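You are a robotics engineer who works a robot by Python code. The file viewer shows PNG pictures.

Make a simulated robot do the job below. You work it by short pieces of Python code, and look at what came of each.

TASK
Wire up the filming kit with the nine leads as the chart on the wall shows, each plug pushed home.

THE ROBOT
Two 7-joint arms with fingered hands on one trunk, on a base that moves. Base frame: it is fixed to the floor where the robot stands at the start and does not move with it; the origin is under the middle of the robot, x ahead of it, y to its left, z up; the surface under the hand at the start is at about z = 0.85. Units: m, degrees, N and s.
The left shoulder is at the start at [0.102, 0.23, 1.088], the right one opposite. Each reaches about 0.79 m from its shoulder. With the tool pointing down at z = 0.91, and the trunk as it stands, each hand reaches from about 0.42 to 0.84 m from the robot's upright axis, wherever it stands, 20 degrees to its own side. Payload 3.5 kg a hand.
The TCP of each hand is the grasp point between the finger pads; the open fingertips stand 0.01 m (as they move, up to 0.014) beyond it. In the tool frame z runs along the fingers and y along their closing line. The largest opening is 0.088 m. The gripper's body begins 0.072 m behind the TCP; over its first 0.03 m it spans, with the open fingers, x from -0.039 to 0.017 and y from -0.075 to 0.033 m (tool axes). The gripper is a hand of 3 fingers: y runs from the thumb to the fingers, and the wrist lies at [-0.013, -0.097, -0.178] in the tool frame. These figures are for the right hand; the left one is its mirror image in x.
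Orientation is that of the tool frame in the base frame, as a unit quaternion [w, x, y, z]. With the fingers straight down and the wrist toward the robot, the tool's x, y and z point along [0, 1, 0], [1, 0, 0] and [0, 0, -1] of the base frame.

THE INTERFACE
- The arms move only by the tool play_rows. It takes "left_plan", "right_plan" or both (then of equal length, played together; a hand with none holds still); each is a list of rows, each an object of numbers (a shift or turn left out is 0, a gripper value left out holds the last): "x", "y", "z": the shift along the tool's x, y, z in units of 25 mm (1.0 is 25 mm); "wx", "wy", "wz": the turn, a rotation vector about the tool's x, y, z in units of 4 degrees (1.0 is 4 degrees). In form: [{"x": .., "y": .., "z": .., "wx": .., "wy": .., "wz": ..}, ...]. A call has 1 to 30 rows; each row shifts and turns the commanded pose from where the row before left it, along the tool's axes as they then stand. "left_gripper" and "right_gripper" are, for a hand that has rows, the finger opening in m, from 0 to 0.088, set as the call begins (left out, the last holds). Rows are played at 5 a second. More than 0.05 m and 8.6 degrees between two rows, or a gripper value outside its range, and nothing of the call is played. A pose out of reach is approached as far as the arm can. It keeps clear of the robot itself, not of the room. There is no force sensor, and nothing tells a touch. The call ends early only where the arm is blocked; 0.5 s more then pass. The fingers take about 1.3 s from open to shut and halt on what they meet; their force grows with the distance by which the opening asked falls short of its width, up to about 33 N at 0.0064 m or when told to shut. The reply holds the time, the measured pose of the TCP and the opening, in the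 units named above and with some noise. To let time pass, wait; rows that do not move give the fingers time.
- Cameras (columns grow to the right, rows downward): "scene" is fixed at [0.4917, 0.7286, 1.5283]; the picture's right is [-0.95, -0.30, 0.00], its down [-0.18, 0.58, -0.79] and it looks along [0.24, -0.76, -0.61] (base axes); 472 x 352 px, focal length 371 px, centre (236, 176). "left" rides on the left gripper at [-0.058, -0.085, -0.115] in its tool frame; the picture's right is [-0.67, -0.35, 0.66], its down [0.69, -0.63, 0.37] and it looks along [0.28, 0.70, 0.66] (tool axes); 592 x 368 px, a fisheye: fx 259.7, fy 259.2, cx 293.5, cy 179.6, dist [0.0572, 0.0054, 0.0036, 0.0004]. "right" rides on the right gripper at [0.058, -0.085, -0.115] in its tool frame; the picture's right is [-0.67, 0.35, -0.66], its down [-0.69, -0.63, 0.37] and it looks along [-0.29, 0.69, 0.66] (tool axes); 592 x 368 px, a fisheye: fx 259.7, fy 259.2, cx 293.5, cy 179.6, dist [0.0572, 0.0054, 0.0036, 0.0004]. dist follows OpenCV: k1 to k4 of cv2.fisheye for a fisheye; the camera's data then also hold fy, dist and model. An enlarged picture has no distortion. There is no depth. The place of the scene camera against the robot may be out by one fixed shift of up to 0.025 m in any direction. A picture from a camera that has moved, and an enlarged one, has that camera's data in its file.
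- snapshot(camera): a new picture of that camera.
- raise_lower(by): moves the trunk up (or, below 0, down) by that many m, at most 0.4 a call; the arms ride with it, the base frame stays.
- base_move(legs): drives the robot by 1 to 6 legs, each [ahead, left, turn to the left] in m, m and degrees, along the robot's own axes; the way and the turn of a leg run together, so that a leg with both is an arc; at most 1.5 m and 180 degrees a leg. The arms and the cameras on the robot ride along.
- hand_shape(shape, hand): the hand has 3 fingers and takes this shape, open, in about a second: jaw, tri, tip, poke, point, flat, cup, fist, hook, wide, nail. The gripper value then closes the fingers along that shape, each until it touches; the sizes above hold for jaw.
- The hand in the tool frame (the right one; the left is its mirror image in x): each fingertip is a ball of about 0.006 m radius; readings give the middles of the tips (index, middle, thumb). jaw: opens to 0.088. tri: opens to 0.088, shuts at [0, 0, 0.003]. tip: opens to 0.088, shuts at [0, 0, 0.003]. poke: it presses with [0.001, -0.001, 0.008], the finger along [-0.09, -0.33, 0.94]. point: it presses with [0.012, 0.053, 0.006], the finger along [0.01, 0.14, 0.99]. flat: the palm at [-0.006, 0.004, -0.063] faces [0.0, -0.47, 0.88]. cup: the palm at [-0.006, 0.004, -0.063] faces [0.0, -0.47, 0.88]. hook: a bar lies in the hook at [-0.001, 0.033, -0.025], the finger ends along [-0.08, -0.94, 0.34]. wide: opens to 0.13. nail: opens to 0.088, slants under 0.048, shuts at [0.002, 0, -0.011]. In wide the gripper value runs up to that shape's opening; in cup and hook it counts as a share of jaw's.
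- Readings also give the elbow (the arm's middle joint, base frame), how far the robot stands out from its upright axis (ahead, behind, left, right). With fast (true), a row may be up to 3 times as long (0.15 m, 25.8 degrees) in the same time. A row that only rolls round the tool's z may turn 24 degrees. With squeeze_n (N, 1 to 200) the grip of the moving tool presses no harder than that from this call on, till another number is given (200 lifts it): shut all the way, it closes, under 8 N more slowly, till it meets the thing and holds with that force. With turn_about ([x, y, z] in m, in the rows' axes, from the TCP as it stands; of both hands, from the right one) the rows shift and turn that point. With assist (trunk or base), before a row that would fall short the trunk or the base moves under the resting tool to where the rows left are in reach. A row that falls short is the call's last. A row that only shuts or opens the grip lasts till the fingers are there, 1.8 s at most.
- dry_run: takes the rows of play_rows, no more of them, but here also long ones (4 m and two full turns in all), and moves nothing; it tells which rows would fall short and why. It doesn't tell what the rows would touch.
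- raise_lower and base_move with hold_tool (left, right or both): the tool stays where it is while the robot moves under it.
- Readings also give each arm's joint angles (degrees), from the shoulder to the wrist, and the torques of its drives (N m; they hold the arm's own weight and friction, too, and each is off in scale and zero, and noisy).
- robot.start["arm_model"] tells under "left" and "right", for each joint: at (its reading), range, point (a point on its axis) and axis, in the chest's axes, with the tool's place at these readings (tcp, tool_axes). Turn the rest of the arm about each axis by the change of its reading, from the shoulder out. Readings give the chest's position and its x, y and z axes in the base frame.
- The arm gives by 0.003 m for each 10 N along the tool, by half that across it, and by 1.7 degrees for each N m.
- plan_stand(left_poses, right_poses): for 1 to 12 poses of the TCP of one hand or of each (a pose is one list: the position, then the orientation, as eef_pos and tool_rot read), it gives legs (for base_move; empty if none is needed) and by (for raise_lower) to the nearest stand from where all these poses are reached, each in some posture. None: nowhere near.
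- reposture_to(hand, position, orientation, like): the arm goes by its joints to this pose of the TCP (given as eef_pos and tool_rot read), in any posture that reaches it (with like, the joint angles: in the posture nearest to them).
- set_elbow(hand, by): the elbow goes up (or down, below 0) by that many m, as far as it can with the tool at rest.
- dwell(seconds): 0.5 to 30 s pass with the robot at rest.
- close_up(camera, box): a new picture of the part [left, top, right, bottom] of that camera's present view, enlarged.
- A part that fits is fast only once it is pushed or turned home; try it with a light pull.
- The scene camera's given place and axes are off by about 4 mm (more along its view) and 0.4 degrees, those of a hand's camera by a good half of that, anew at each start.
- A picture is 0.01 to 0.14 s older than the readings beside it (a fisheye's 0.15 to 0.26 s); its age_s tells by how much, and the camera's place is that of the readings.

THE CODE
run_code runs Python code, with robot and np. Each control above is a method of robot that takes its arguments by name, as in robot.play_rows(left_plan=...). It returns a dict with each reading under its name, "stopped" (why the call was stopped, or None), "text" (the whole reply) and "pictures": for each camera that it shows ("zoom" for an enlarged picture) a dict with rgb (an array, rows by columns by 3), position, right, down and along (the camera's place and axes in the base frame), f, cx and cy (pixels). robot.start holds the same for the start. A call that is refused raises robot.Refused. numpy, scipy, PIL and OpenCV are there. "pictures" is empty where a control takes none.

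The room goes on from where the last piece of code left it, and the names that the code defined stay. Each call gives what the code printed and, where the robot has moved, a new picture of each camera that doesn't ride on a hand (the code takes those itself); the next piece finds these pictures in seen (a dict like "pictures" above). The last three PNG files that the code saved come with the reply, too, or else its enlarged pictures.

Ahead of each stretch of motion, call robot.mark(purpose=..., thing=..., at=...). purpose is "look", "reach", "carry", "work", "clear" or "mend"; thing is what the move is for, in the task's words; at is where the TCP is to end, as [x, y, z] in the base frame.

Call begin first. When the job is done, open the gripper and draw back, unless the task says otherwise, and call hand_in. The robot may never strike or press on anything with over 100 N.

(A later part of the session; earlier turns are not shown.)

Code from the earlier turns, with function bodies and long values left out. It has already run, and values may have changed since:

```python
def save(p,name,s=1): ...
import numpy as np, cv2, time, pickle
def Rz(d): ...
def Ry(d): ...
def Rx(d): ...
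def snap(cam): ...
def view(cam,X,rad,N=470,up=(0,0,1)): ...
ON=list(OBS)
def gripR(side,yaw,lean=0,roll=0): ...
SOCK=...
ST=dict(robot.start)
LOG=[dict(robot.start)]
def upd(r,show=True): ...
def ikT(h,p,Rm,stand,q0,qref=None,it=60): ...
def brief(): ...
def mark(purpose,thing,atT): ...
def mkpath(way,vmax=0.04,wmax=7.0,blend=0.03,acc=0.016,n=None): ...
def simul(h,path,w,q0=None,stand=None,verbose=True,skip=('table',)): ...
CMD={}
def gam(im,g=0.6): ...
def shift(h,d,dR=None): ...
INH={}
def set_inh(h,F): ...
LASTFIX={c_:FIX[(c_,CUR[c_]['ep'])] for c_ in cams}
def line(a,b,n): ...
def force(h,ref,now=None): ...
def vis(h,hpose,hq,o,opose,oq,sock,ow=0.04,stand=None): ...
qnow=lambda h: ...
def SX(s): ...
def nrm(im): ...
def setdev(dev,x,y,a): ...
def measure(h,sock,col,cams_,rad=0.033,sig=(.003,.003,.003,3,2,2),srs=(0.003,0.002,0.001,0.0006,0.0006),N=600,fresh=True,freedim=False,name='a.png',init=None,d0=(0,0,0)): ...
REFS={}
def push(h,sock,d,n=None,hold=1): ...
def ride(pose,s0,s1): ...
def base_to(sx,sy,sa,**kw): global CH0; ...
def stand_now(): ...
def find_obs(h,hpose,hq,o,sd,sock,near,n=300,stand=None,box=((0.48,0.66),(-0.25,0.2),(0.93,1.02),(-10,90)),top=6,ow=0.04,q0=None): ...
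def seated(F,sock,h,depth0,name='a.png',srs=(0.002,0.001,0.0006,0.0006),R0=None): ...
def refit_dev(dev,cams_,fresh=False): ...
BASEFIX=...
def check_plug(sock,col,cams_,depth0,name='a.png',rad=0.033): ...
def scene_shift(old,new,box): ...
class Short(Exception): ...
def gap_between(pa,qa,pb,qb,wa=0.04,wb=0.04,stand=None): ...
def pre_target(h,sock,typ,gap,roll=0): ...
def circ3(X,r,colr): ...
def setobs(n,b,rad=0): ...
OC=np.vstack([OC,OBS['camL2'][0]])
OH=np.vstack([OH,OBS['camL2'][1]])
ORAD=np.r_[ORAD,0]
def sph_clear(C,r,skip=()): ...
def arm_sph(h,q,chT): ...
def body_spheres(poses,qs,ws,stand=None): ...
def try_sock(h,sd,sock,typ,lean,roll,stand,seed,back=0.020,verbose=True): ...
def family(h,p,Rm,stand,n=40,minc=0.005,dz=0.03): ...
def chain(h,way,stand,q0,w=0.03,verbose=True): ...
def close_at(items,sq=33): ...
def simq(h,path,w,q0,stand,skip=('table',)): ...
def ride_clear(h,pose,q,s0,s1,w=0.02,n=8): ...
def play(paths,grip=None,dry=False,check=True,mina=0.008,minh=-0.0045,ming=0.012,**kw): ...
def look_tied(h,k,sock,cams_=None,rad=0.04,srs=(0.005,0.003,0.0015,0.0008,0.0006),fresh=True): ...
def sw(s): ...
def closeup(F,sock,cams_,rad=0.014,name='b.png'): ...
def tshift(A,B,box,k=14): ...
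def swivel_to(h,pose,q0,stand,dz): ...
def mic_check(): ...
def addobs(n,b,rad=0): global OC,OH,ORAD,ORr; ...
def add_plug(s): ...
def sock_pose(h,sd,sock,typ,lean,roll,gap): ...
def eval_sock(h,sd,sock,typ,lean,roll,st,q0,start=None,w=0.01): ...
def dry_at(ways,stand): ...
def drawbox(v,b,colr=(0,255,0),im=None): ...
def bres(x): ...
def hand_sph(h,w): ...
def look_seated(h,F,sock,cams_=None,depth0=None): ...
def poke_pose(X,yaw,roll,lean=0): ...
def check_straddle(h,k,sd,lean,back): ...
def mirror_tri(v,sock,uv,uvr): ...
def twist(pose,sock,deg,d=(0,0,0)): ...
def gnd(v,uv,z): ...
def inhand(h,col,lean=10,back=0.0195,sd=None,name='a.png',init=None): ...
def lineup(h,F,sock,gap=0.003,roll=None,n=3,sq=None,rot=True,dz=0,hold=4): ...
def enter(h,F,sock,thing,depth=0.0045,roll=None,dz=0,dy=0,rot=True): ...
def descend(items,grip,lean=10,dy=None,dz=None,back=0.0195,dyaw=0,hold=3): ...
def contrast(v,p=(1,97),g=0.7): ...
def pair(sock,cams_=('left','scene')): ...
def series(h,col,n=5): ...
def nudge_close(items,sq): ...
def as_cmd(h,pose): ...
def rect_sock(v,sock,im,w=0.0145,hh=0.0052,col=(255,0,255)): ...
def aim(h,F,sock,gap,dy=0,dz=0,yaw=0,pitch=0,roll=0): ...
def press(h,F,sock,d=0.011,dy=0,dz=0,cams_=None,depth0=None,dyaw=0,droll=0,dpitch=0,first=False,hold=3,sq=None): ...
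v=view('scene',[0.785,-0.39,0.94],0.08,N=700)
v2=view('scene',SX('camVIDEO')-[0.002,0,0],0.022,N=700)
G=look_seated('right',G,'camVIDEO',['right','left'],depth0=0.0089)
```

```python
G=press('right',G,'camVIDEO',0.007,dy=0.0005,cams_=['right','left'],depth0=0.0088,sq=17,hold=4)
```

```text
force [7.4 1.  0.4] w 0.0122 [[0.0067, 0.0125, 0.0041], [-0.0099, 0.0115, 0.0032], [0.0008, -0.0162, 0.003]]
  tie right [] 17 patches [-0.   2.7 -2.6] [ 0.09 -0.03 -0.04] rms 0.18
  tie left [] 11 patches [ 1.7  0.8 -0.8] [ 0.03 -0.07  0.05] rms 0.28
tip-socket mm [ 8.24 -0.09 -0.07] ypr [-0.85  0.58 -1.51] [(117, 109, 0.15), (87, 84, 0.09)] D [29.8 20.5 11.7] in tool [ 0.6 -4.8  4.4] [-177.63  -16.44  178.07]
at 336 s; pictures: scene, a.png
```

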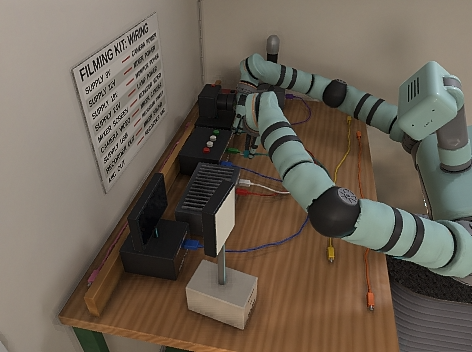

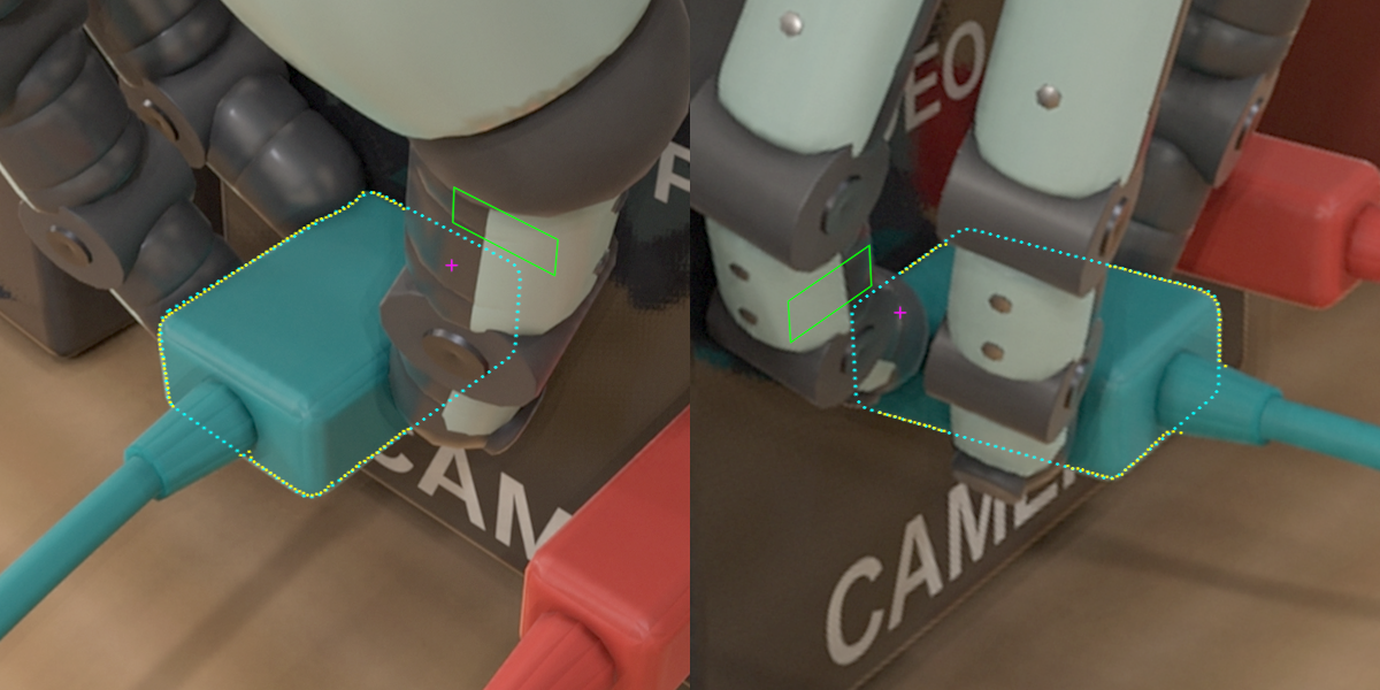

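```python
mark('mend','teal lead, right plug',CMD['right'][0]+[0.001,0,0])
t=shift('right',[-0.0066,0.0,-0.0005]); play({'right':[CMD['right']]+line(CMD['right'],t,2)+[t]},{'right':0.027},check=False); REFS['right']=LOG[-1]
play({'right':[t]*3},{'right':0.0},check=False,squeeze_n=18)
INH['right']=(np.array([-.004,-.004,.0053]),INH['right'][1]); a_=CMD['right']; b_=(a_[0]+[0.0072,0,0],a_[1]); mark('work','teal lead, right plug',b_[0])
play({'right':line(a_,b_,4)+[b_]*4},check=False); print(force('right',REFS['right']),ST['right_fingertips'],ST['right_width'])
G=look_seated('right',G,'camVIDEO',['right','left'],depth0=0.0088)
```

```text
[11.6  1.4 -0.5] [[0.0056, 0.0123, 0.0029], [-0.0093, 0.0121, 0.0033], [0.0026, -0.0153, 0.0009]] 0.015
  tie right [] 16 patches [-0.1  3.3 -2.9] [ 0.05 -0.05 -0.03] rms 0.21
  tie left [] 9 patches [ 1.3  1.6 -0.2] [ 0.01 -0.02  0.07] rms 0.26
tip-socket mm [ 8.42 -0.57 -0.08] ypr [-4.59  0.75 -0.35] [(102, 94, 0.13), (80, 77, 0.1)] D [29.8 20.5 11.7] in tool [-0.6 -4.4  3.5] [-173.68  -16.39  178.13]
at 341 s; pictures: scene, a.png
```

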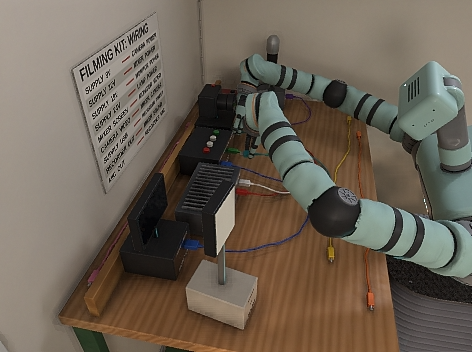

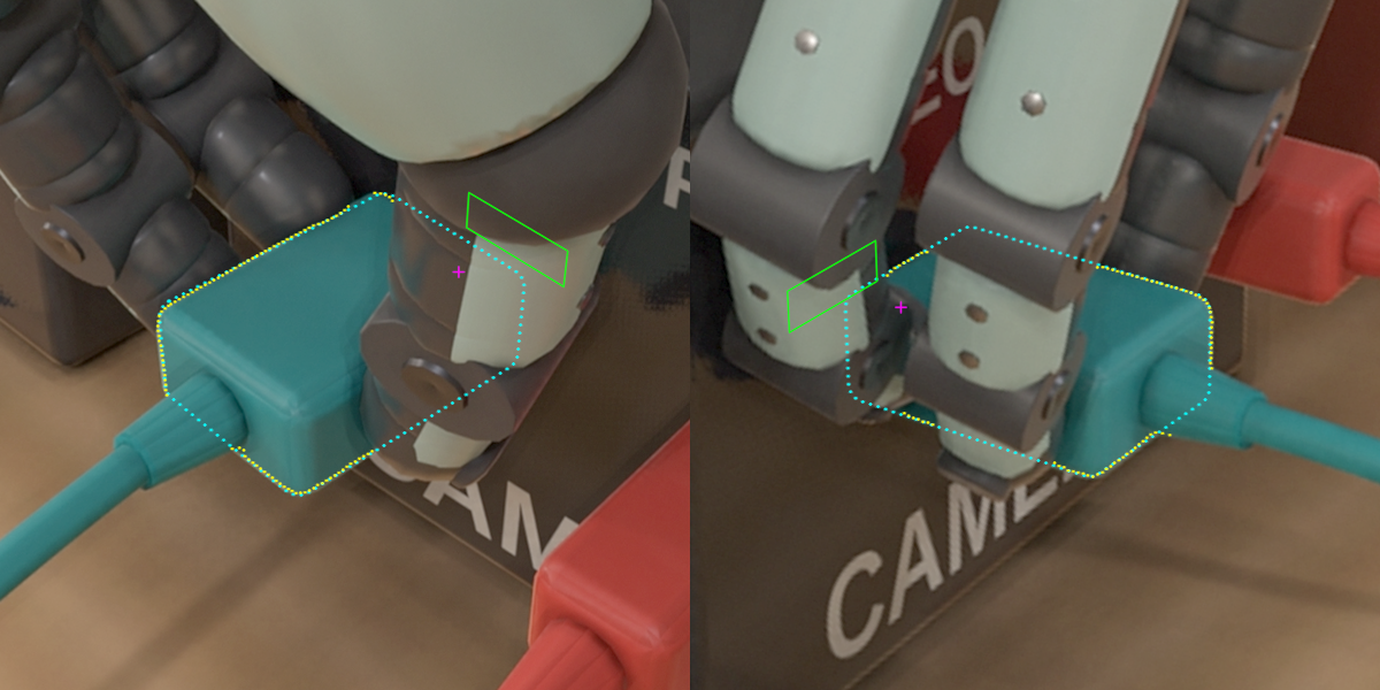

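```python
G=press('right',G,'camVIDEO',0.0006,dy=-0.0018,dyaw=1.5,cams_=['right','left'],depth0=0.0088,hold=3)
```

```text
force [14.8 -0.9  1.5] w 0.0153 [[0.0059, 0.0131, 0.0028], [-0.0094, 0.0132, 0.003], [0.0025, -0.015, 0.0028]]
  tie right [] 14 patches [ 0.7  1.6 -3.6] [ 0.08 -0.04 -0.04] rms 0.22
  tie left [] 10 patches [ 1.3  1.8 -0.2] [ 0.01 -0.02  0.07] rms 0.24
tip-socket mm [ 9.14 -0.07 -0.24] ypr [-0.85  1.56 -1.66] [(107, 104, 0.11), (79, 70, 0.12)] D [29.8 20.5 11.7] in tool [-0.3 -3.8  3.5] [-176.11  -17.23  177.39]
at 342 s; pictures: scene, a.png
```

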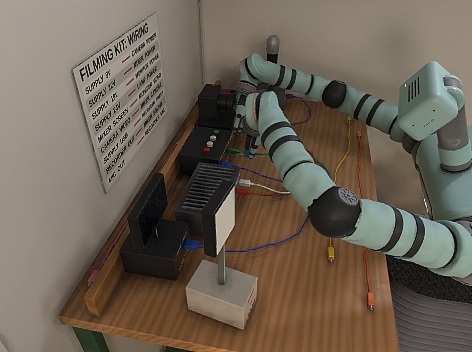

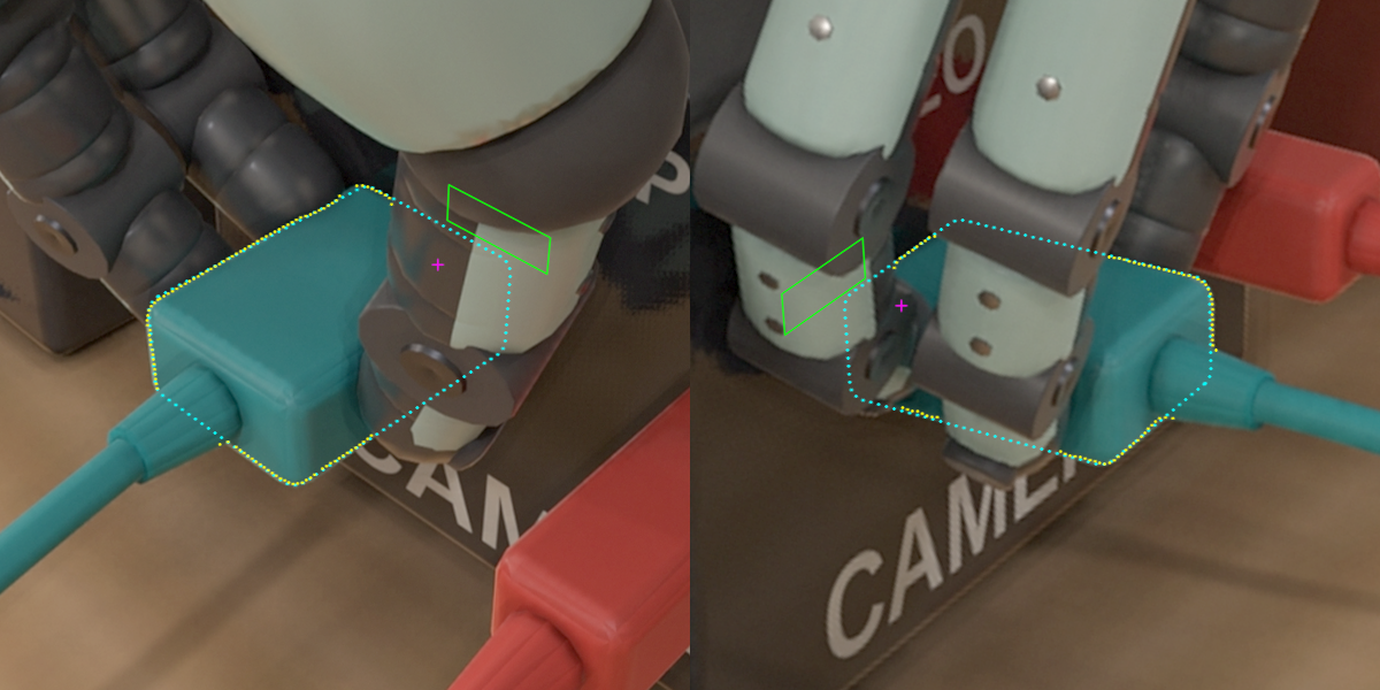

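```python
mark('clear','teal lead, right plug',[0.68,-0.43,0.96])
t=shift('right',[-0.0042,0.0009,0],Rz(-0.6)); play({'right':[t]},check=False)
t2=(t[0]+[-0.002,0,0],t[1]); up=(t[0]+[-0.045,0,0.055],t[1])
pR=[t2,t2]+mkpath([t2,(t2[0]+[-0.012,0,0.025],t[1]),up],vmax=0.03)+[up]*3; simul('right',pR,0.029)
play({'right':pR},{'right':0.029},minh=-0.006)
LASTFIX['scene']=np.array([-.0005,0,.0003,0,0,0])
G=check_plug('camVIDEO','teal',['right','left','scene'],0.0089); add_plug('camVIDEO')
```

```text
right 9 rows; hand (0.0054, 'p_camPOWER', 25, 0) arm (0.0509, 'camL2', 15, 0) ikerr 0.0002 margin (13, 5, 5) q [ 111.   69.  -54.   66.  151. -104.  -36.] elbow [ 0.449 -0.546  1.006]
  tie right [] 23 patches [ 0.4  2.8 -1.3] [ 0.06 -0.07 -0.03] rms 0.16
  tie left [] 37 patches [ 1.2  1.7 -1.8] [-0.05 -0.09 -0.04] rms 0.19
  NOT TIED scene
tip-socket mm [ 8.87  0.19 -0.07] ypr [-0.15  1.08 -0.85] [(115, 105, 0.11), (166, 154, 0.12), (123, 56, 0.34)] D [29.8 20.5 11.7] in tool [-28.8  -5.9  69.1] [-177.46  -16.87  178.57]
at 344 s; pictures: scene, a.png
```

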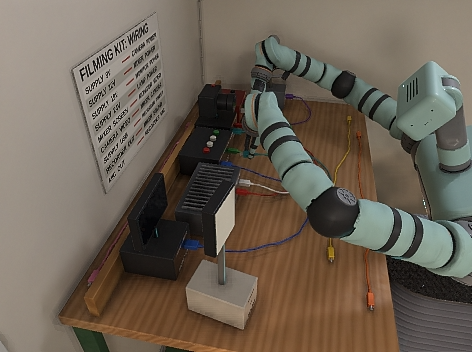

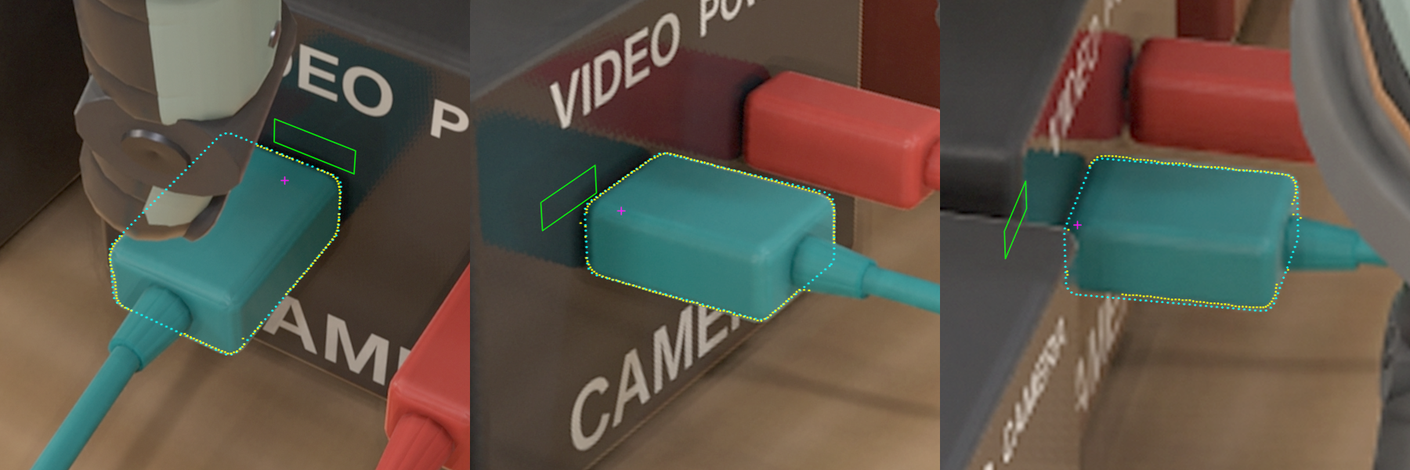

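```python
GL,i1=inhand('left','teal',init=INH['left']); save(i1,'a.png',1)
s0=stand_now(); qL=qnow('left'); qR=qnow('right'); S5=(0.06,-0.14,-12)
print(ride_clear('left',CMD['left'],qL,s0,S5),ride_clear('right',CMD['right'],qR,s0,S5,0.03))
pl_=ride(CMD['left'],s0,S5); pr=ride(CMD['right'],s0,S5); print(pl_[0],pr[0])
a,qa=eval_sock('left','L','mxCAMERA','hd',10.5,0,S5,qL,w=0.017)
print(dry_at({'left':[a,(a[0]+[0.024,0,0],a[1])]},S5))
out=find_obs('left',a,qa,'right','R','mxCAMERA',pr[0],n=900,stand=S5,box=((0.58,0.72),(-0.52,-0.36),(0.93,1.0),(-60,10)),q0=qR,ow=0.03,top=8)
```

```text
left [(90, 89, 0.04)] nominal [3.9 0.6 5.7] [  -0.54  -10.43 -176.23] in tool [3.3 0.4 5.2] [  -0.42   -9.39 -176.58] w 0.0166
((0.0324, 'supply', 24), (0.0681, 'table', 1)) ((0.0459, 'micH', 41), (0.0461, 'micH', 15))
[ 0.6828 -0.2961  0.957 ] [ 0.6685 -0.5118  0.9497]
lL mxCAMERA lean 10.5 roll 0 (0.06, -0.14, -12) face 0.0047 hand (0.0082, 'p_mxSOUND', 25) arm (0.0564, 'table', 1) e 0.0 mg 30 [123.  36. -73.  50. 134. -78. -21.] [0.56 0.02 1.01]
ok
0.0046 [ 0.644 -0.361  0.96 ] -59 {'scene': [0.0154, 0.015], 'other': [0.0061, 0.0045], 'px': [293.0, 144.0], 'dist': np.float64(0.31), 'graze': 54, 'elev': 34}
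0.0043 [ 0.583 -0.385  0.996] -58 {'scene': [0.0154, 0.015], 'other': [0.0042, 0.0038], 'px': [294.0, 136.0], 'dist': np.float64(0.39), 'graze': 54, 'elev': 33}
0.0041 [ 0.634 -0.371  0.949] -60 {'scene': [0.0154, 0.015], 'other': [0.0056, 0.0035], 'px': [301.0, 131.0], 'dist': np.float64(0.31), 'graze': 56, 'elev': 31}
0.0036 [ 0.652 -0.369  0.951] -55 {'scene': [0.0154, 0.015], 'other': [0.0029, 0.0036], 'px': [297.0, 143.0], 'dist': np.float64(0.3), 'graze': 54, 'elev': 33}
0.0035 [ 0.611 -0.381  0.971] -52 {'scene': [0.0154, 0.015], 'other': [0.0028, 0.0031], 'px': [304.0, 145.0], 'dist': np.float64(0.35), 'graze': 54, 'elev': 32}
0.0028 [ 0.605 -0.408  0.96 ] -56 {'scene': [0.0154, 0.015], 'other': [0.0019, 0.0019], 'px': [303.0, 116.0], 'dist': np.float64(0.36), 'graze': 55, 'elev': 29}
0.0028 [ 0.654 -0.368  0.944] -50 {'scene': [0.0154, 0.015], 'other': [0.0021, 0.0029], 'px': [307.0, 150.0], 'dist': np.float64(0.3), 'graze': 54, 'elev': 32}
0.0026 [ 0.617 -0.398  0.946] -57 {'scene': [0.0154, 0.015], 'other': [0.0025, 0.0018], 'px': [307.0, 115.0], 'dist': np.float64(0.34), 'graze': 56, 'elev': 29}
at 344 s; pictures: scene, a.png
```

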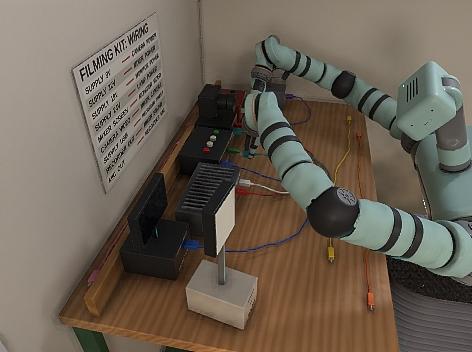

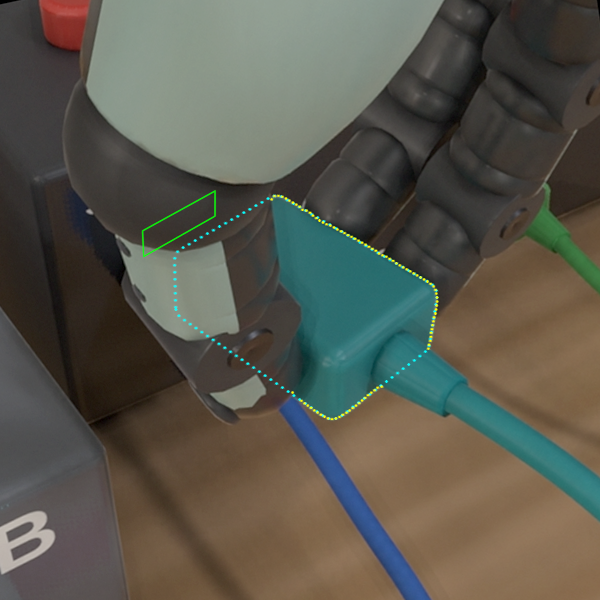

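```python
mark('carry','teal lead, left plug',a[0]); base_to(*S5); s1=stand_now()
pre=pre_target('left','mxCAMERA','hd',0.007); obsR=(np.array([0.64,-0.372,0.962]),gripR('R',-57,10))
pL=mkpath([CMD['left'],(pre[0]+[-0.03,0,0.018],pre[1]),pre],vmax=0.025); pR=mkpath([CMD['right'],obsR],n=len(pL)+1); pL+=[pre]*4
qa=simul('left',pL,0.017); qo=simul('right',pR,0.03)
qr=qnow('right'); ql=qnow('left'); gs=[]
for i in range(len(pR)):
    qr,e=ikT('right',*pR[i],s1,qr); ql,e2=ikT('left',*pL[i],s1,ql); gs.append(float(gap_between(pL[i],ql,pR[i],qr,0.017,0.03,s1)))
print(gs,vis('left',pre,qa,'right',obsR,qo,'mxCAMERA',0.03))
if play({'right':pR,'left':pL},dry=True):
    play({'right':pR,'left':pL}); brief()
    LASTFIX['right']=BASEFIX['right'].copy(); LASTFIX['left']=BASEFIX['left'].copy(); LASTFIX['scene']=np.array([-.0035,-.003,.0005,0,0,0])
    F=measure('left','mxCAMERA','teal',['left','right','scene'])
```

```text
stand [  0.061  -0.146 -11.87 ] stopped None
left 9 rows; hand (0.0091, 'p_mxSOUND', 25, 4) arm (0.055, 'table', 1, 4) ikerr 0.0 margin (30, 5, 3) q [121.  41. -72.  59. 134. -74. -19.] elbow [0.563 0.038 1.01 ]
right 10 rows; hand (0.0465, 'micH', 41, 0) arm (0.0468, 'micH', 15, 0) ikerr 0.0001 margin (15, 5, 0) q [126.  68. -69. 100. 117. -85.  41.] elbow [ 0.36  -0.61   1.058]
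Traceback (most recent call last):
  File "code291", line 7, in <module>
    qr,e=ikT('right',*pR[i],s1,qr); ql,e2=ikT('left',*pL[i],s1,ql); gs.append(float(gap_between(pL[i],ql,pR[i],qr,0.017,0.03,s1)))
                                                      ~~^^^
IndexError: list index out of range
at 346 s; pictures: scene
```

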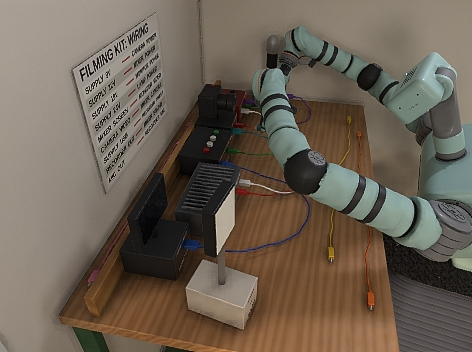

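```python
def pad(*ps,hold=3):
    N=max(len(p) for p in ps)+hold; return [p+[p[-1]]*(N-len(p)) for p in ps]
def gaps(pL,pR,wl=0.02,wr=0.02,s=None):
    s=s or stand_now(); qr=qnow('right'); ql=qnow('left'); gs=[]
    for a_,b_ in zip(pL,pR):
        qr,e=ikT('right',*b_,s,qr); ql,e2=ikT('left',*a_,s,ql); gs.append(float(gap_between(a_,ql,b_,qr,wl,wr,s)))
    return gs
pL=mkpath([CMD['left'],(pre[0]+[-0.03,0,0.018],pre[1]),pre],vmax=0.02,n=8); pL,pR=pad(pL,pR)
print(gaps(pL,pR,0.017,0.03),vis('left',pre,qa,'right',obsR,qo,'mxCAMERA',0.03))
if play({'right':pR,'left':pL},dry=True):
    play({'right':pR,'left':pL}); brief()
    LASTFIX['right']=BASEFIX['right'].copy(); LASTFIX['left']=BASEFIX['left'].copy(); LASTFIX['scene']=np.array([-.0035,-.003,.0005,0,0,0])
    F=measure('left','mxCAMERA','teal',['left','right','scene'])
```

```text
[0.12, 0.112, 0.099, 0.089, 0.083, 0.079, 0.077, 0.072, 0.066, 0.064, 0.064, 0.064, 0.064] {'scene': [0.0154, 0.014], 'other': [0.0046, 0.0027], 'px': [293.0, 139.0], 'dist': np.float64(0.32), 'graze': 53, 'elev': 34}
DRY ok
t 349.6 stand [  0.059  -0.147 -11.87 ] chest [0.1728, -0.1452, 0.9497]
  left [ 0.7481 -0.2903  0.8933] w 0.0161 q [119.8, 41.7, -70.7, 61.3, 132.2, -73.4, -18.2] elbow [0.56  0.04  1.016]
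  right [ 0.6404 -0.3718  0.9597] w 0.0273 q [124.6, 68.0, -67.5, 100.9, 116.0, -85.9, 42.3] elbow [ 0.358 -0.612  1.058]
  tie left [] 19 patches [ 0.7 -0.3 -2.1] [-0.03  0.01  0.03] rms 0.12
  tie right [] 12 patches [ 1.   1.7 -1.4] [-0.06 -0.    0.04] rms 0.29
  tie scene [] 25 patches [-2.8 -2.2  0.9] [-0.   -0.06  0.06] rms 0.21
  sigma tip mm [0.08 0.1  0.11] deg [0.5 0.2 0.2] fix {'left': [0.3, -0.1, -1.8], 'right': [0.9, 1.6, -1.3], 'scene': [-1.8, -6.3, -2.0]}
tip-socket mm [-6.4  -0.14 -0.39] ypr [ 1.33 -0.83  0.22] [(94, 93, 0.08), (124, 103, 0.12), (84, 80, 0.16)] D [29.8 20.5 11.7] in tool [4.2 0.1 4.8] [  -1.41   -8.69 -176.24]
at 350 s; pictures: scene, a.png
```

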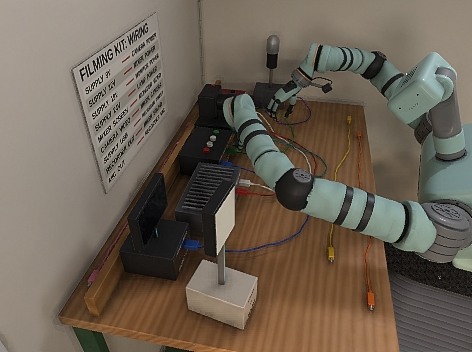

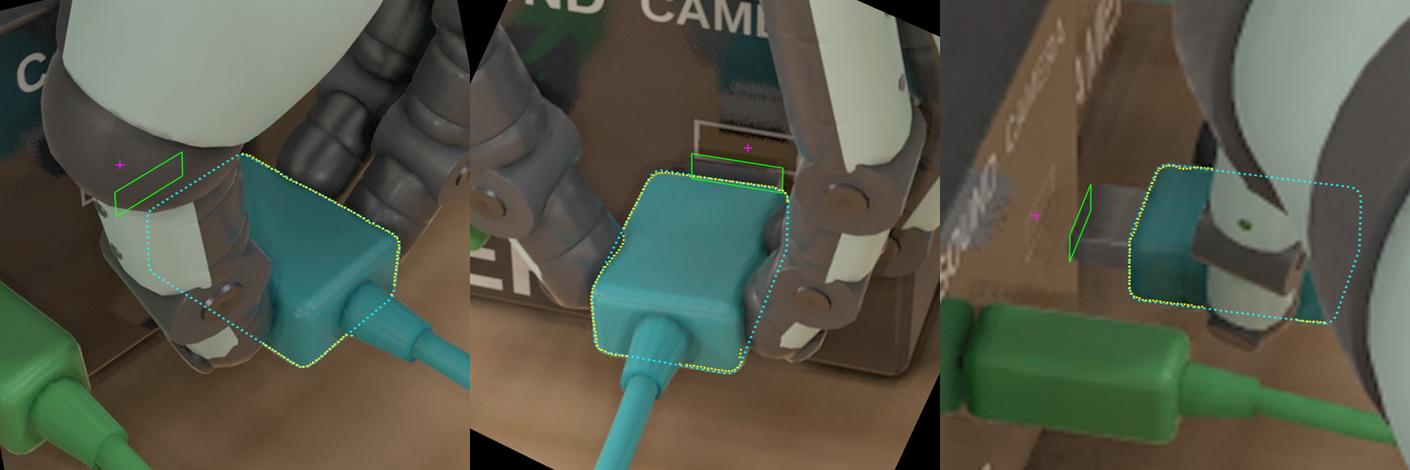

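```python
enter('left',F,'mxCAMERA','teal lead, left plug',depth=0.0048)
F=measure('left','mxCAMERA','teal',['left','right','scene'])
```

```text
force [ 5.9 -1.1 -0.6] w 0.0161
  tie left [] 15 patches [ 1.8 -0.7 -0.3] [-0.02 -0.03  0.02] rms 0.13
  tie right [] 17 patches [ 2.2  0.1 -1.8] [-0.08 -0.04 -0.02] rms 0.33
  tie scene [] 26 patches [-2.4 -2.2  0.1] [-0.02 -0.06  0.04] rms 0.18
  sigma tip mm [0.07 0.1  0.1 ] deg [0.5 0.2 0.2] fix {'left': [1.6, -0.6, -0.0], 'right': [2.2, 0.1, -1.9], 'scene': [-1.9, -4.3, -1.4]}
tip-socket mm [ 1.71 -0.27  0.51] ypr [ 1.29  3.43 -0.97] [(94, 90, 0.06), (103, 88, 0.11), (76, 75, 0.09)] D [29.8 20.5 11.7] in tool [ 3.1 -0.1  4.7] [  -3.33  -11.69 -176.49]
at 352 s; pictures: scene, a.png
```

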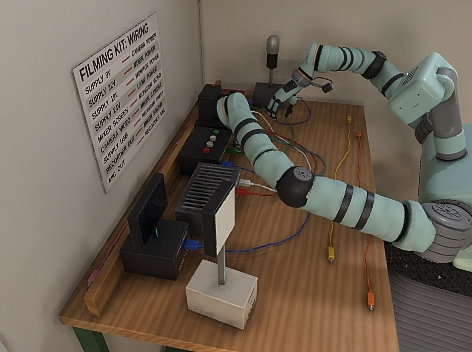

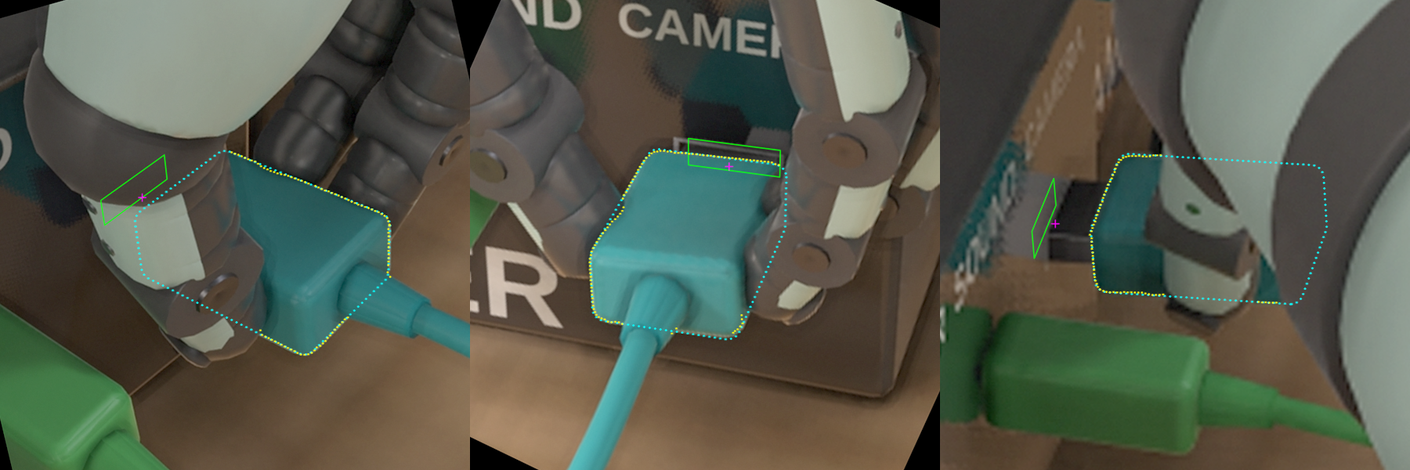

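```python
G=press('left',F,'mxCAMERA',0.005,dz=-0.002,dy=0.0005,cams_=['left','right','scene'],first=True)
```

```text
force [10.6  0.8 -1.1] w 0.0157 [[-0.0036, 0.0136, 0.0031], [0.0093, 0.0134, 0.0021], [-0.0013, -0.0137, 0.0023]]
  tie left [] 17 patches [-0.8 -0.  -2.3] [ 0.03 -0.03 -0.03] rms 0.14
  tie right [] 17 patches [ 1.9  1.2 -2.8] [-0.03 -0.04 -0.03] rms 0.19
  tie scene [] 20 patches [-0.6 -0.3  0.8] [-0.03  0.04 -0.08] rms 0.18
tip-socket mm [ 3.86  0.29 -0.09] ypr [ 1.65  1.51 -1.62] [(97, 77, 0.14), (122, 111, 0.07), (63, 48, 0.16)] D [29.8 20.5 11.7] in tool [ 2.4 -0.1  4. ] [  -3.69   -9.77 -177.1 ]
at 353 s; pictures: scene, a.png
```

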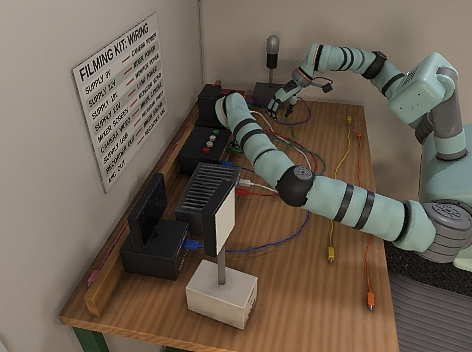

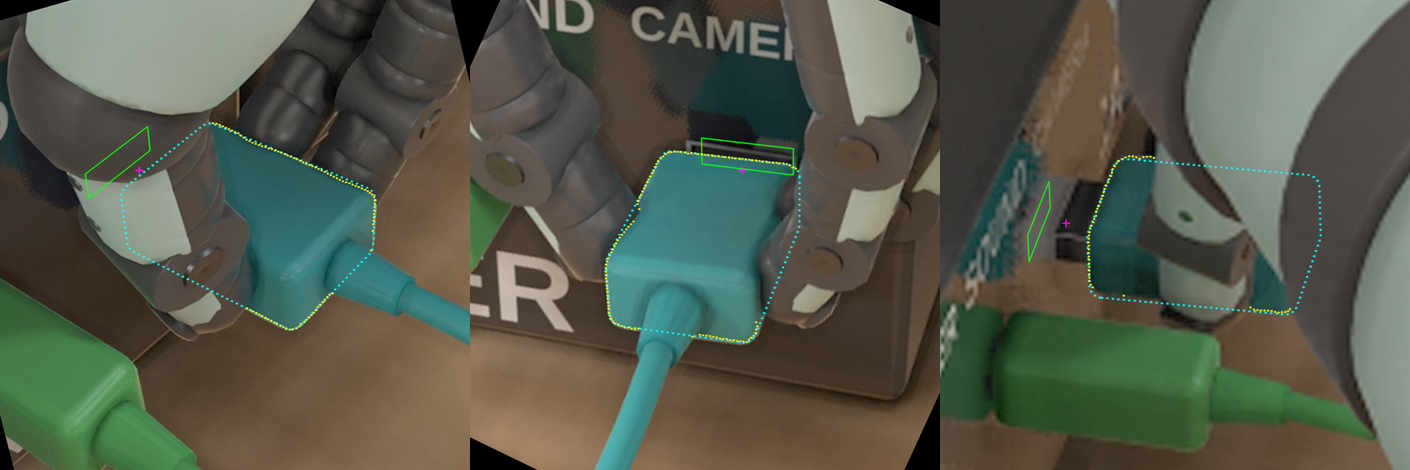

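```python
G=press('left',G,'mxCAMERA',0.0068,dz=-0.0006,dy=0.0008,droll=1.0,cams_=['left','right','scene'],first=True,sq=22,hold=4)
```

```text
force [10.9  2.  -1. ] w 0.0152 [[-0.0036, 0.0136, 0.0031], [0.0084, 0.0153, 0.003], [-0.0002, -0.014, 0.0022]]
  tie left [] 16 patches [-2.6  1.9 -2.1] [ 0.16 -0.05 -0.11] rms 0.69
  tie right [] 16 patches [ 0.5  5.1 -4.9] [ 0.07 -0.02 -0.05] rms 0.75
  NOT TIED scene
tip-socket mm [ 7.15 -0.02 -0.61] ypr [-3.49  0.91 -0.11] [(106, 83, 0.09), (121, 71, 0.24), (1, 0, 0.69)] D [29.8 20.5 11.7] in tool [2.8 0.2 3.9] [   1.64   -9.42 -177.53]
at 355 s; pictures: scene, a.png
```

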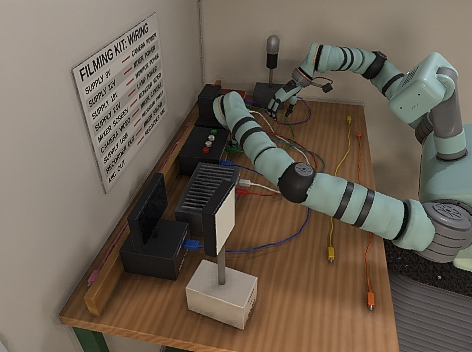

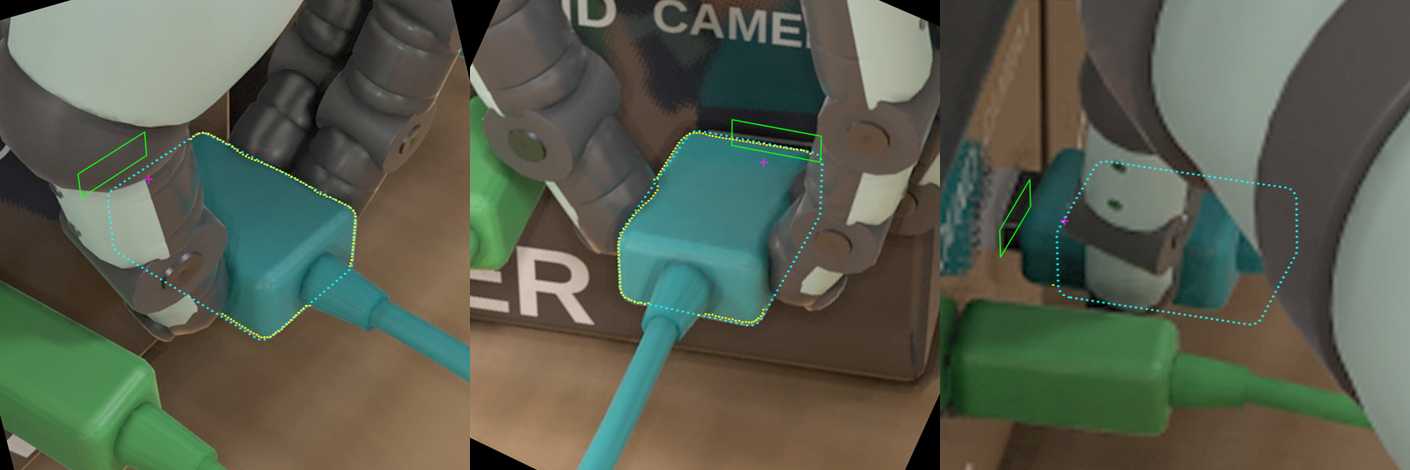

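```python
print(SOCK['mxSCREEN']); old=SOCK['mxSCREEN']
setdev('mixer',old[0]+0.0012,old[1],old[2]+2.0)
refit_dev('mixer',['left','right','scene'],fresh=True); print(SOCK['mxSCREEN'],SOCK['mxCAMERA'])
LASTFIX['right']=BASEFIX['right'].copy(); LASTFIX['left']=BASEFIX['left'].copy(); LASTFIX['scene']=BASEFIX['scene'].copy()
G=look_seated('left',G,'mxCAMERA',['left','right','scene'],depth0=0.005)
v=view('scene',[0.85,-0.27,0.89],0.13,N=800); save(gam(v['rgb'],0.6),'b.png',1)
```

```text
(np.float64(0.7880354769193999), np.float64(-0.1770990863156806), np.float64(-1.8187884589469787))
  tie left ['mxPOWER'] 27 patches [ 1.4  2.4 -1.4] [ 0.11  0.05 -0.14] rms 0.3
  tie left [] 14 patches [ 0.7  2.2 -1.7] [ 0.05 -0.04 -0.01] rms 0.22
  tie right ['mxPOWER'] 37 patches [ 2.   4.8 -2.8] [ 0.19  0.04 -0.29] rms 0.37
  tie right [] 16 patches [ 1.8  4.  -3. ] [ 0.04 -0.05 -0.01] rms 0.37
  tie scene [] 7 patches [-1.8 -0.5 -0.1] [-0.    0.03 -0.05] rms 0.19
  tie scene [] 7 patches [-1.7 -0.3 -0.2] [ 0.    0.03 -0.05] rms 0.21
mixer shift mm [ 0.9 -1.3] turn 0.84 +- 0.1 rms 0.41
(np.float64(0.790088746886538), np.float64(-0.17844248670515317), np.float64(1.0167269057689987)) (np.float64(0.7921222437587843), np.float64(-0.29302444379469916), np.float64(1.0167269057689987))
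  tie left [] 14 patches [ 2.5  0.9 -1.7] [ 0.01 -0.04  0.02] rms 0.09
  tie right [] 16 patches [ 2.7  2.4 -2.2] [ 0.01 -0.06 -0.  ] rms 0.28
  tie scene [] 12 patches [-0.6  0.   0.8] [ 0.    0.01 -0.03] rms 0.21
tip-socket mm [ 4.73 -0.19  0.11] ypr [-5.44  0.06  2.47] [(109, 88, 0.1), (106, 79, 0.15), (87, 71, 0.1)] D [29.8 20.5 11.7] in tool [2.8 0.7 4.2] [   0.91   -8.53 -174.69]
at 355 s; pictures: a.png, b.png
```

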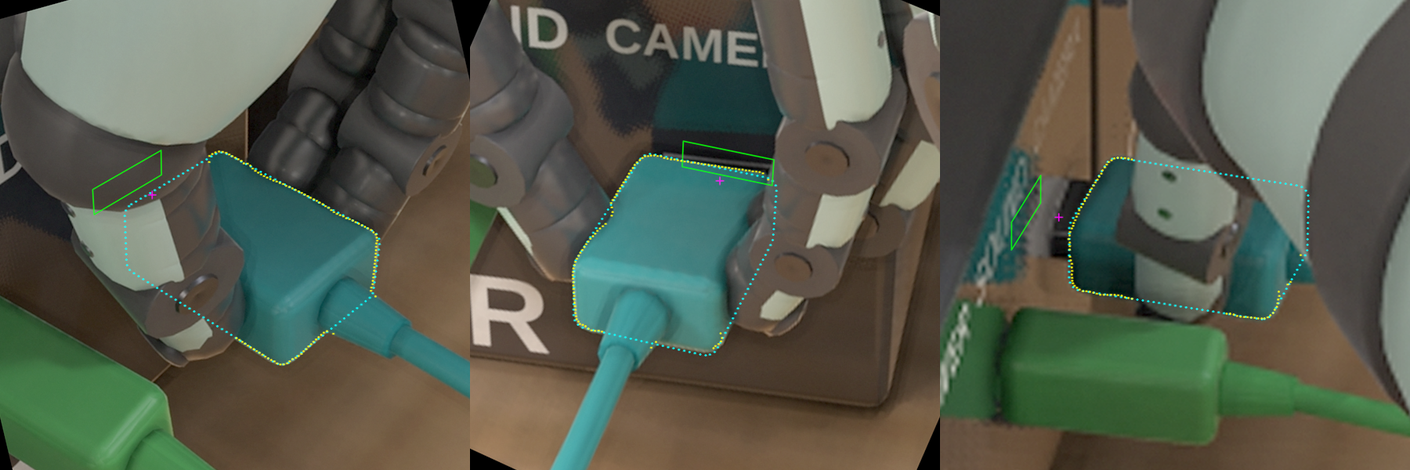

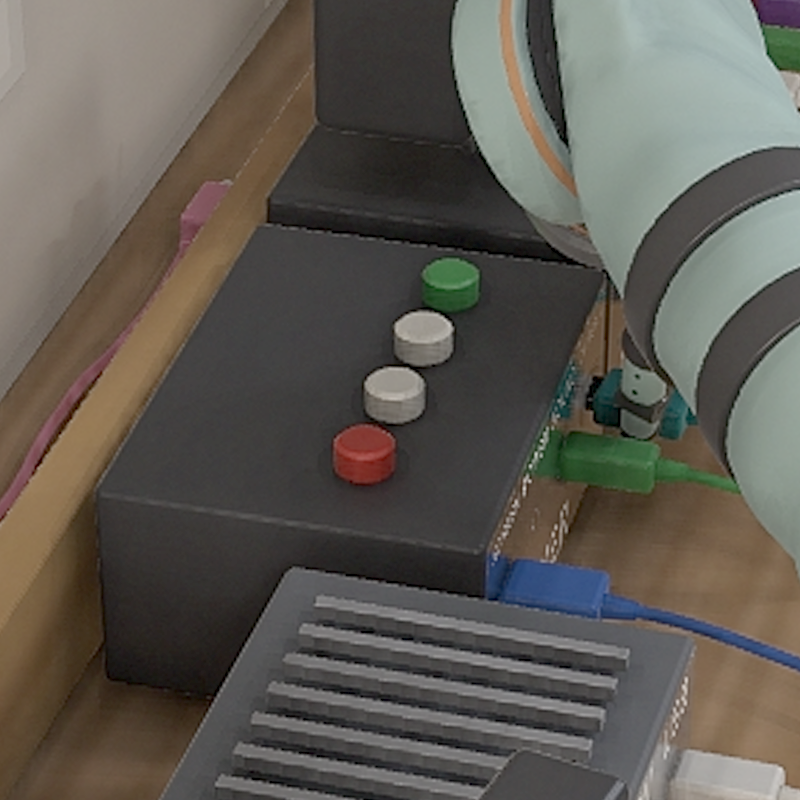

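```python
G=press('left',G,'mxCAMERA',0.005,dz=0,dy=-0.0022,dyaw=3.0,droll=-1.5,cams_=['left','right','scene'],first=True,hold=3,depth0=0.007)
```

```text
Traceback (most recent call last):
  File "code297", line 1, in <module>
    G=press('left',G,'mxCAMERA',0.005,dz=0,dy=-0.0022,dyaw=3.0,droll=-1.5,cams_=['left','right','scene'],first=True,hold=3,depth0=0.007)
  File "code283", line 6, in press
    r=play({h:pth+[b]*hold},None if sq is None else {h:0.0},check=False,**({} if sq is None else dict(squeeze_n=sq))); print('force',force(h,REFS[h]),'w',ST[h+'_width'],ST[h+'_fingertips'])
  File "code131", line 14, in play
    if ca[0]<min(mina if ca[1]!='micH' else -0.002,a0-0.002) or ch[0]<minh: raise Short('GUARD %s row %d arm %s hand %s'%(h,i,ca,ch))
                                                                            ^^^^^^^^^^^^^^^^^^^^^^^^^^^^^^^^^^^^^^^^^^^^^^^^^^^^^^^^^
Short: GUARD left row 1 arm (0.054, 'table', 1) hand (-0.0051, 'mixer', 13)
at 355 s; pictures: none, as the robot has not moved
```

```python
def sync_mixer():
    i=ON.index('mixer'); Rs=Rz(SOCK['mxSCREEN'][2]); mid=(SX('mxSCREEN')+SX('mxCAMERA'))/2; c=mid+Rs[:,0]*OH[i][0]; c[2]=OC[i][2]
    print('mixer was',OC[i],OH[i]); setobs('mixer',(c,OH[i].copy(),Rs),ORAD[i])
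    for s in ('mxSCREEN','mxSOUND','mxCAMERA','mxPOWER'):
        if 'p_'+s in ON: add_plug(s)
sync_mixer()
G=press('left',G,'mxCAMERA',0.005,dz=0,dy=-0.0022,dyaw=3.0,droll=-1.5,cams_=['left','right','scene'],first=True,hold=3,depth0=0.007)
```

```text
mixer was [ 0.846  -0.235   0.8855] [0.06   0.083  0.0375]
force [11.5  1.4 -1.3] w 0.0151 [[-0.0036, 0.0136, 0.0031], [0.0088, 0.0148, 0.002], [0.0004, -0.013, 0.0018]]
  tie left [] 15 patches [-0.   2.  -1.5] [ 0.08 -0.04 -0.03] rms 0.32
  tie right [] 16 patches [ 1.9  4.2 -3.5] [ 0.08 -0.04 -0.03] rms 0.41
  tie scene [] 5 patches [-2.1 -0.2 -0.2] [-0.    0.03 -0.05] rms 0.18
tip-socket mm [ 5.77 -0.05  0.02] ypr [-3.25  0.66  1.  ] [(104, 77, 0.11), (104, 79, 0.14), (81, 60, 0.14)] D [29.8 20.5 11.7] in tool [2.7 0.6 3.8] [   1.42   -9.37 -174.97]
at 357 s; pictures: scene, a.png
```

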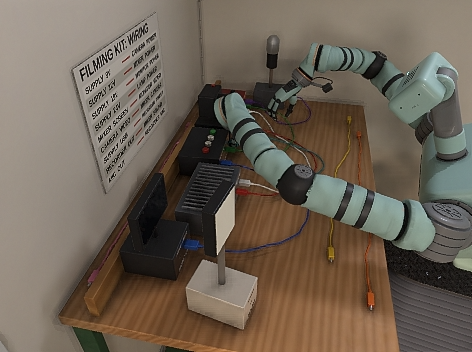

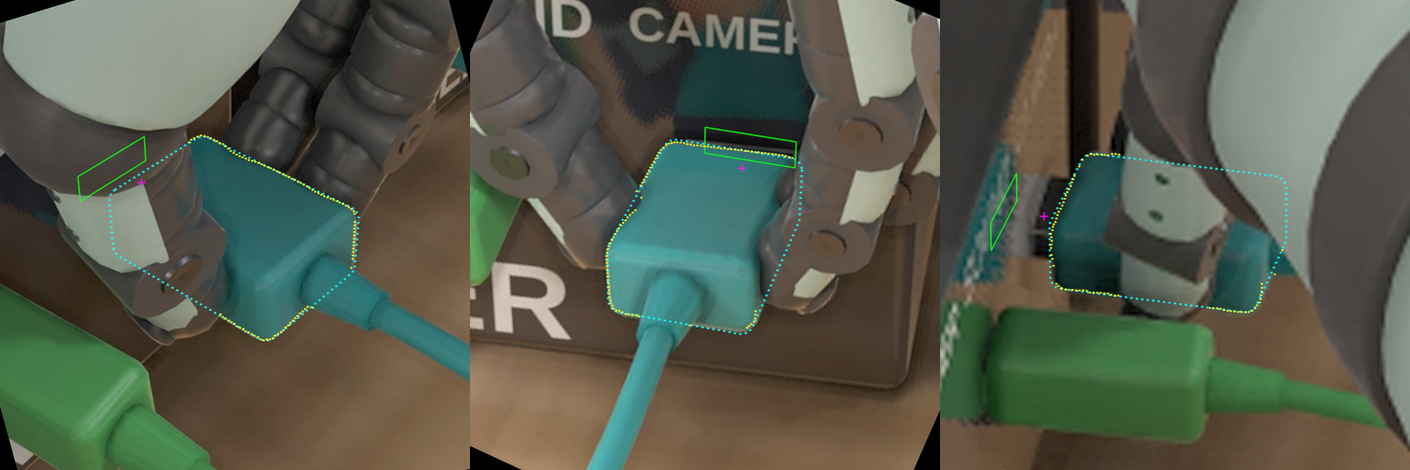

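```python
old=SOCK['mxSCREEN']; setdev('mixer',old[0]+0.0005,old[1],old[2]+1.2)
refit_dev('mixer',['left','right','scene'],fresh=True); print(SOCK['mxSCREEN'],SOCK['mxCAMERA']); sync_mixer()
LASTFIX['right']=BASEFIX['right'].copy(); LASTFIX['left']=BASEFIX['left'].copy(); LASTFIX['scene']=BASEFIX['scene'].copy()
G=look_seated('left',G,'mxCAMERA',['left','right','scene'],depth0=0.005)
v=view('scene',[0.88,-0.29,0.89],0.1,N=800); save(gam(v['rgb'],0.6),'b.png',1)
```

```text
tie left ['mxPOWER'] 26 patches [ 2.   2.3 -1.5] [ 0.03 -0.02  0.  ] rms 0.12
  tie left [] 14 patches [ 1.8  2.2 -1.4] [ 0.03 -0.04  0.02] rms 0.1
  tie right ['mxPOWER'] 37 patches [ 3.2  3.8 -2.6] [ 0.07 -0.02 -0.04] rms 0.27
  tie right [] 15 patches [ 2.6  3.7 -2.4] [ 0.04 -0.05  0.01] rms 0.2
  tie scene [] 6 patches [-0.7 -0.2 -0. ] [-0.    0.01 -0.02] rms 0.1
  tie scene [] 5 patches [-0.5 -0.   0.1] [ 0.    0.02 -0.03] rms 0.16
mixer shift mm [ 0.2 -1.4] turn 0.14 +- 0.09 rms 0.37
(np.float64(0.7907651556146376), np.float64(-0.1798764334489664), np.float64(2.3527189860862925)) (np.float64(0.7954696178684325), np.float64(-0.2943798309308866), np.float64(2.3527189860862925))
mixer was [ 0.8511 -0.2347  0.8855] [0.06   0.083  0.0375]
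  tie left [] 14 patches [ 2.1  0.8 -1.4] [ 0.01 -0.04  0.02] rms 0.1
  tie right [] 15 patches [ 2.9  2.3 -2.3] [ 0.03 -0.05 -0.  ] rms 0.18
  tie scene [] 7 patches [-0.5 -0.3  0.6] [-0.    0.01 -0.02] rms 0.19
tip-socket mm [ 4.97 -0.12  0.15] ypr [-4.42  0.46  0.7 ] [(107, 91, 0.1), (107, 93, 0.15), (88, 62, 0.15)] D [29.8 20.5 11.7] in tool [2.9 0.7 4.1] [   1.31   -9.17 -175.18]
at 357 s; pictures: a.png, b.png
```

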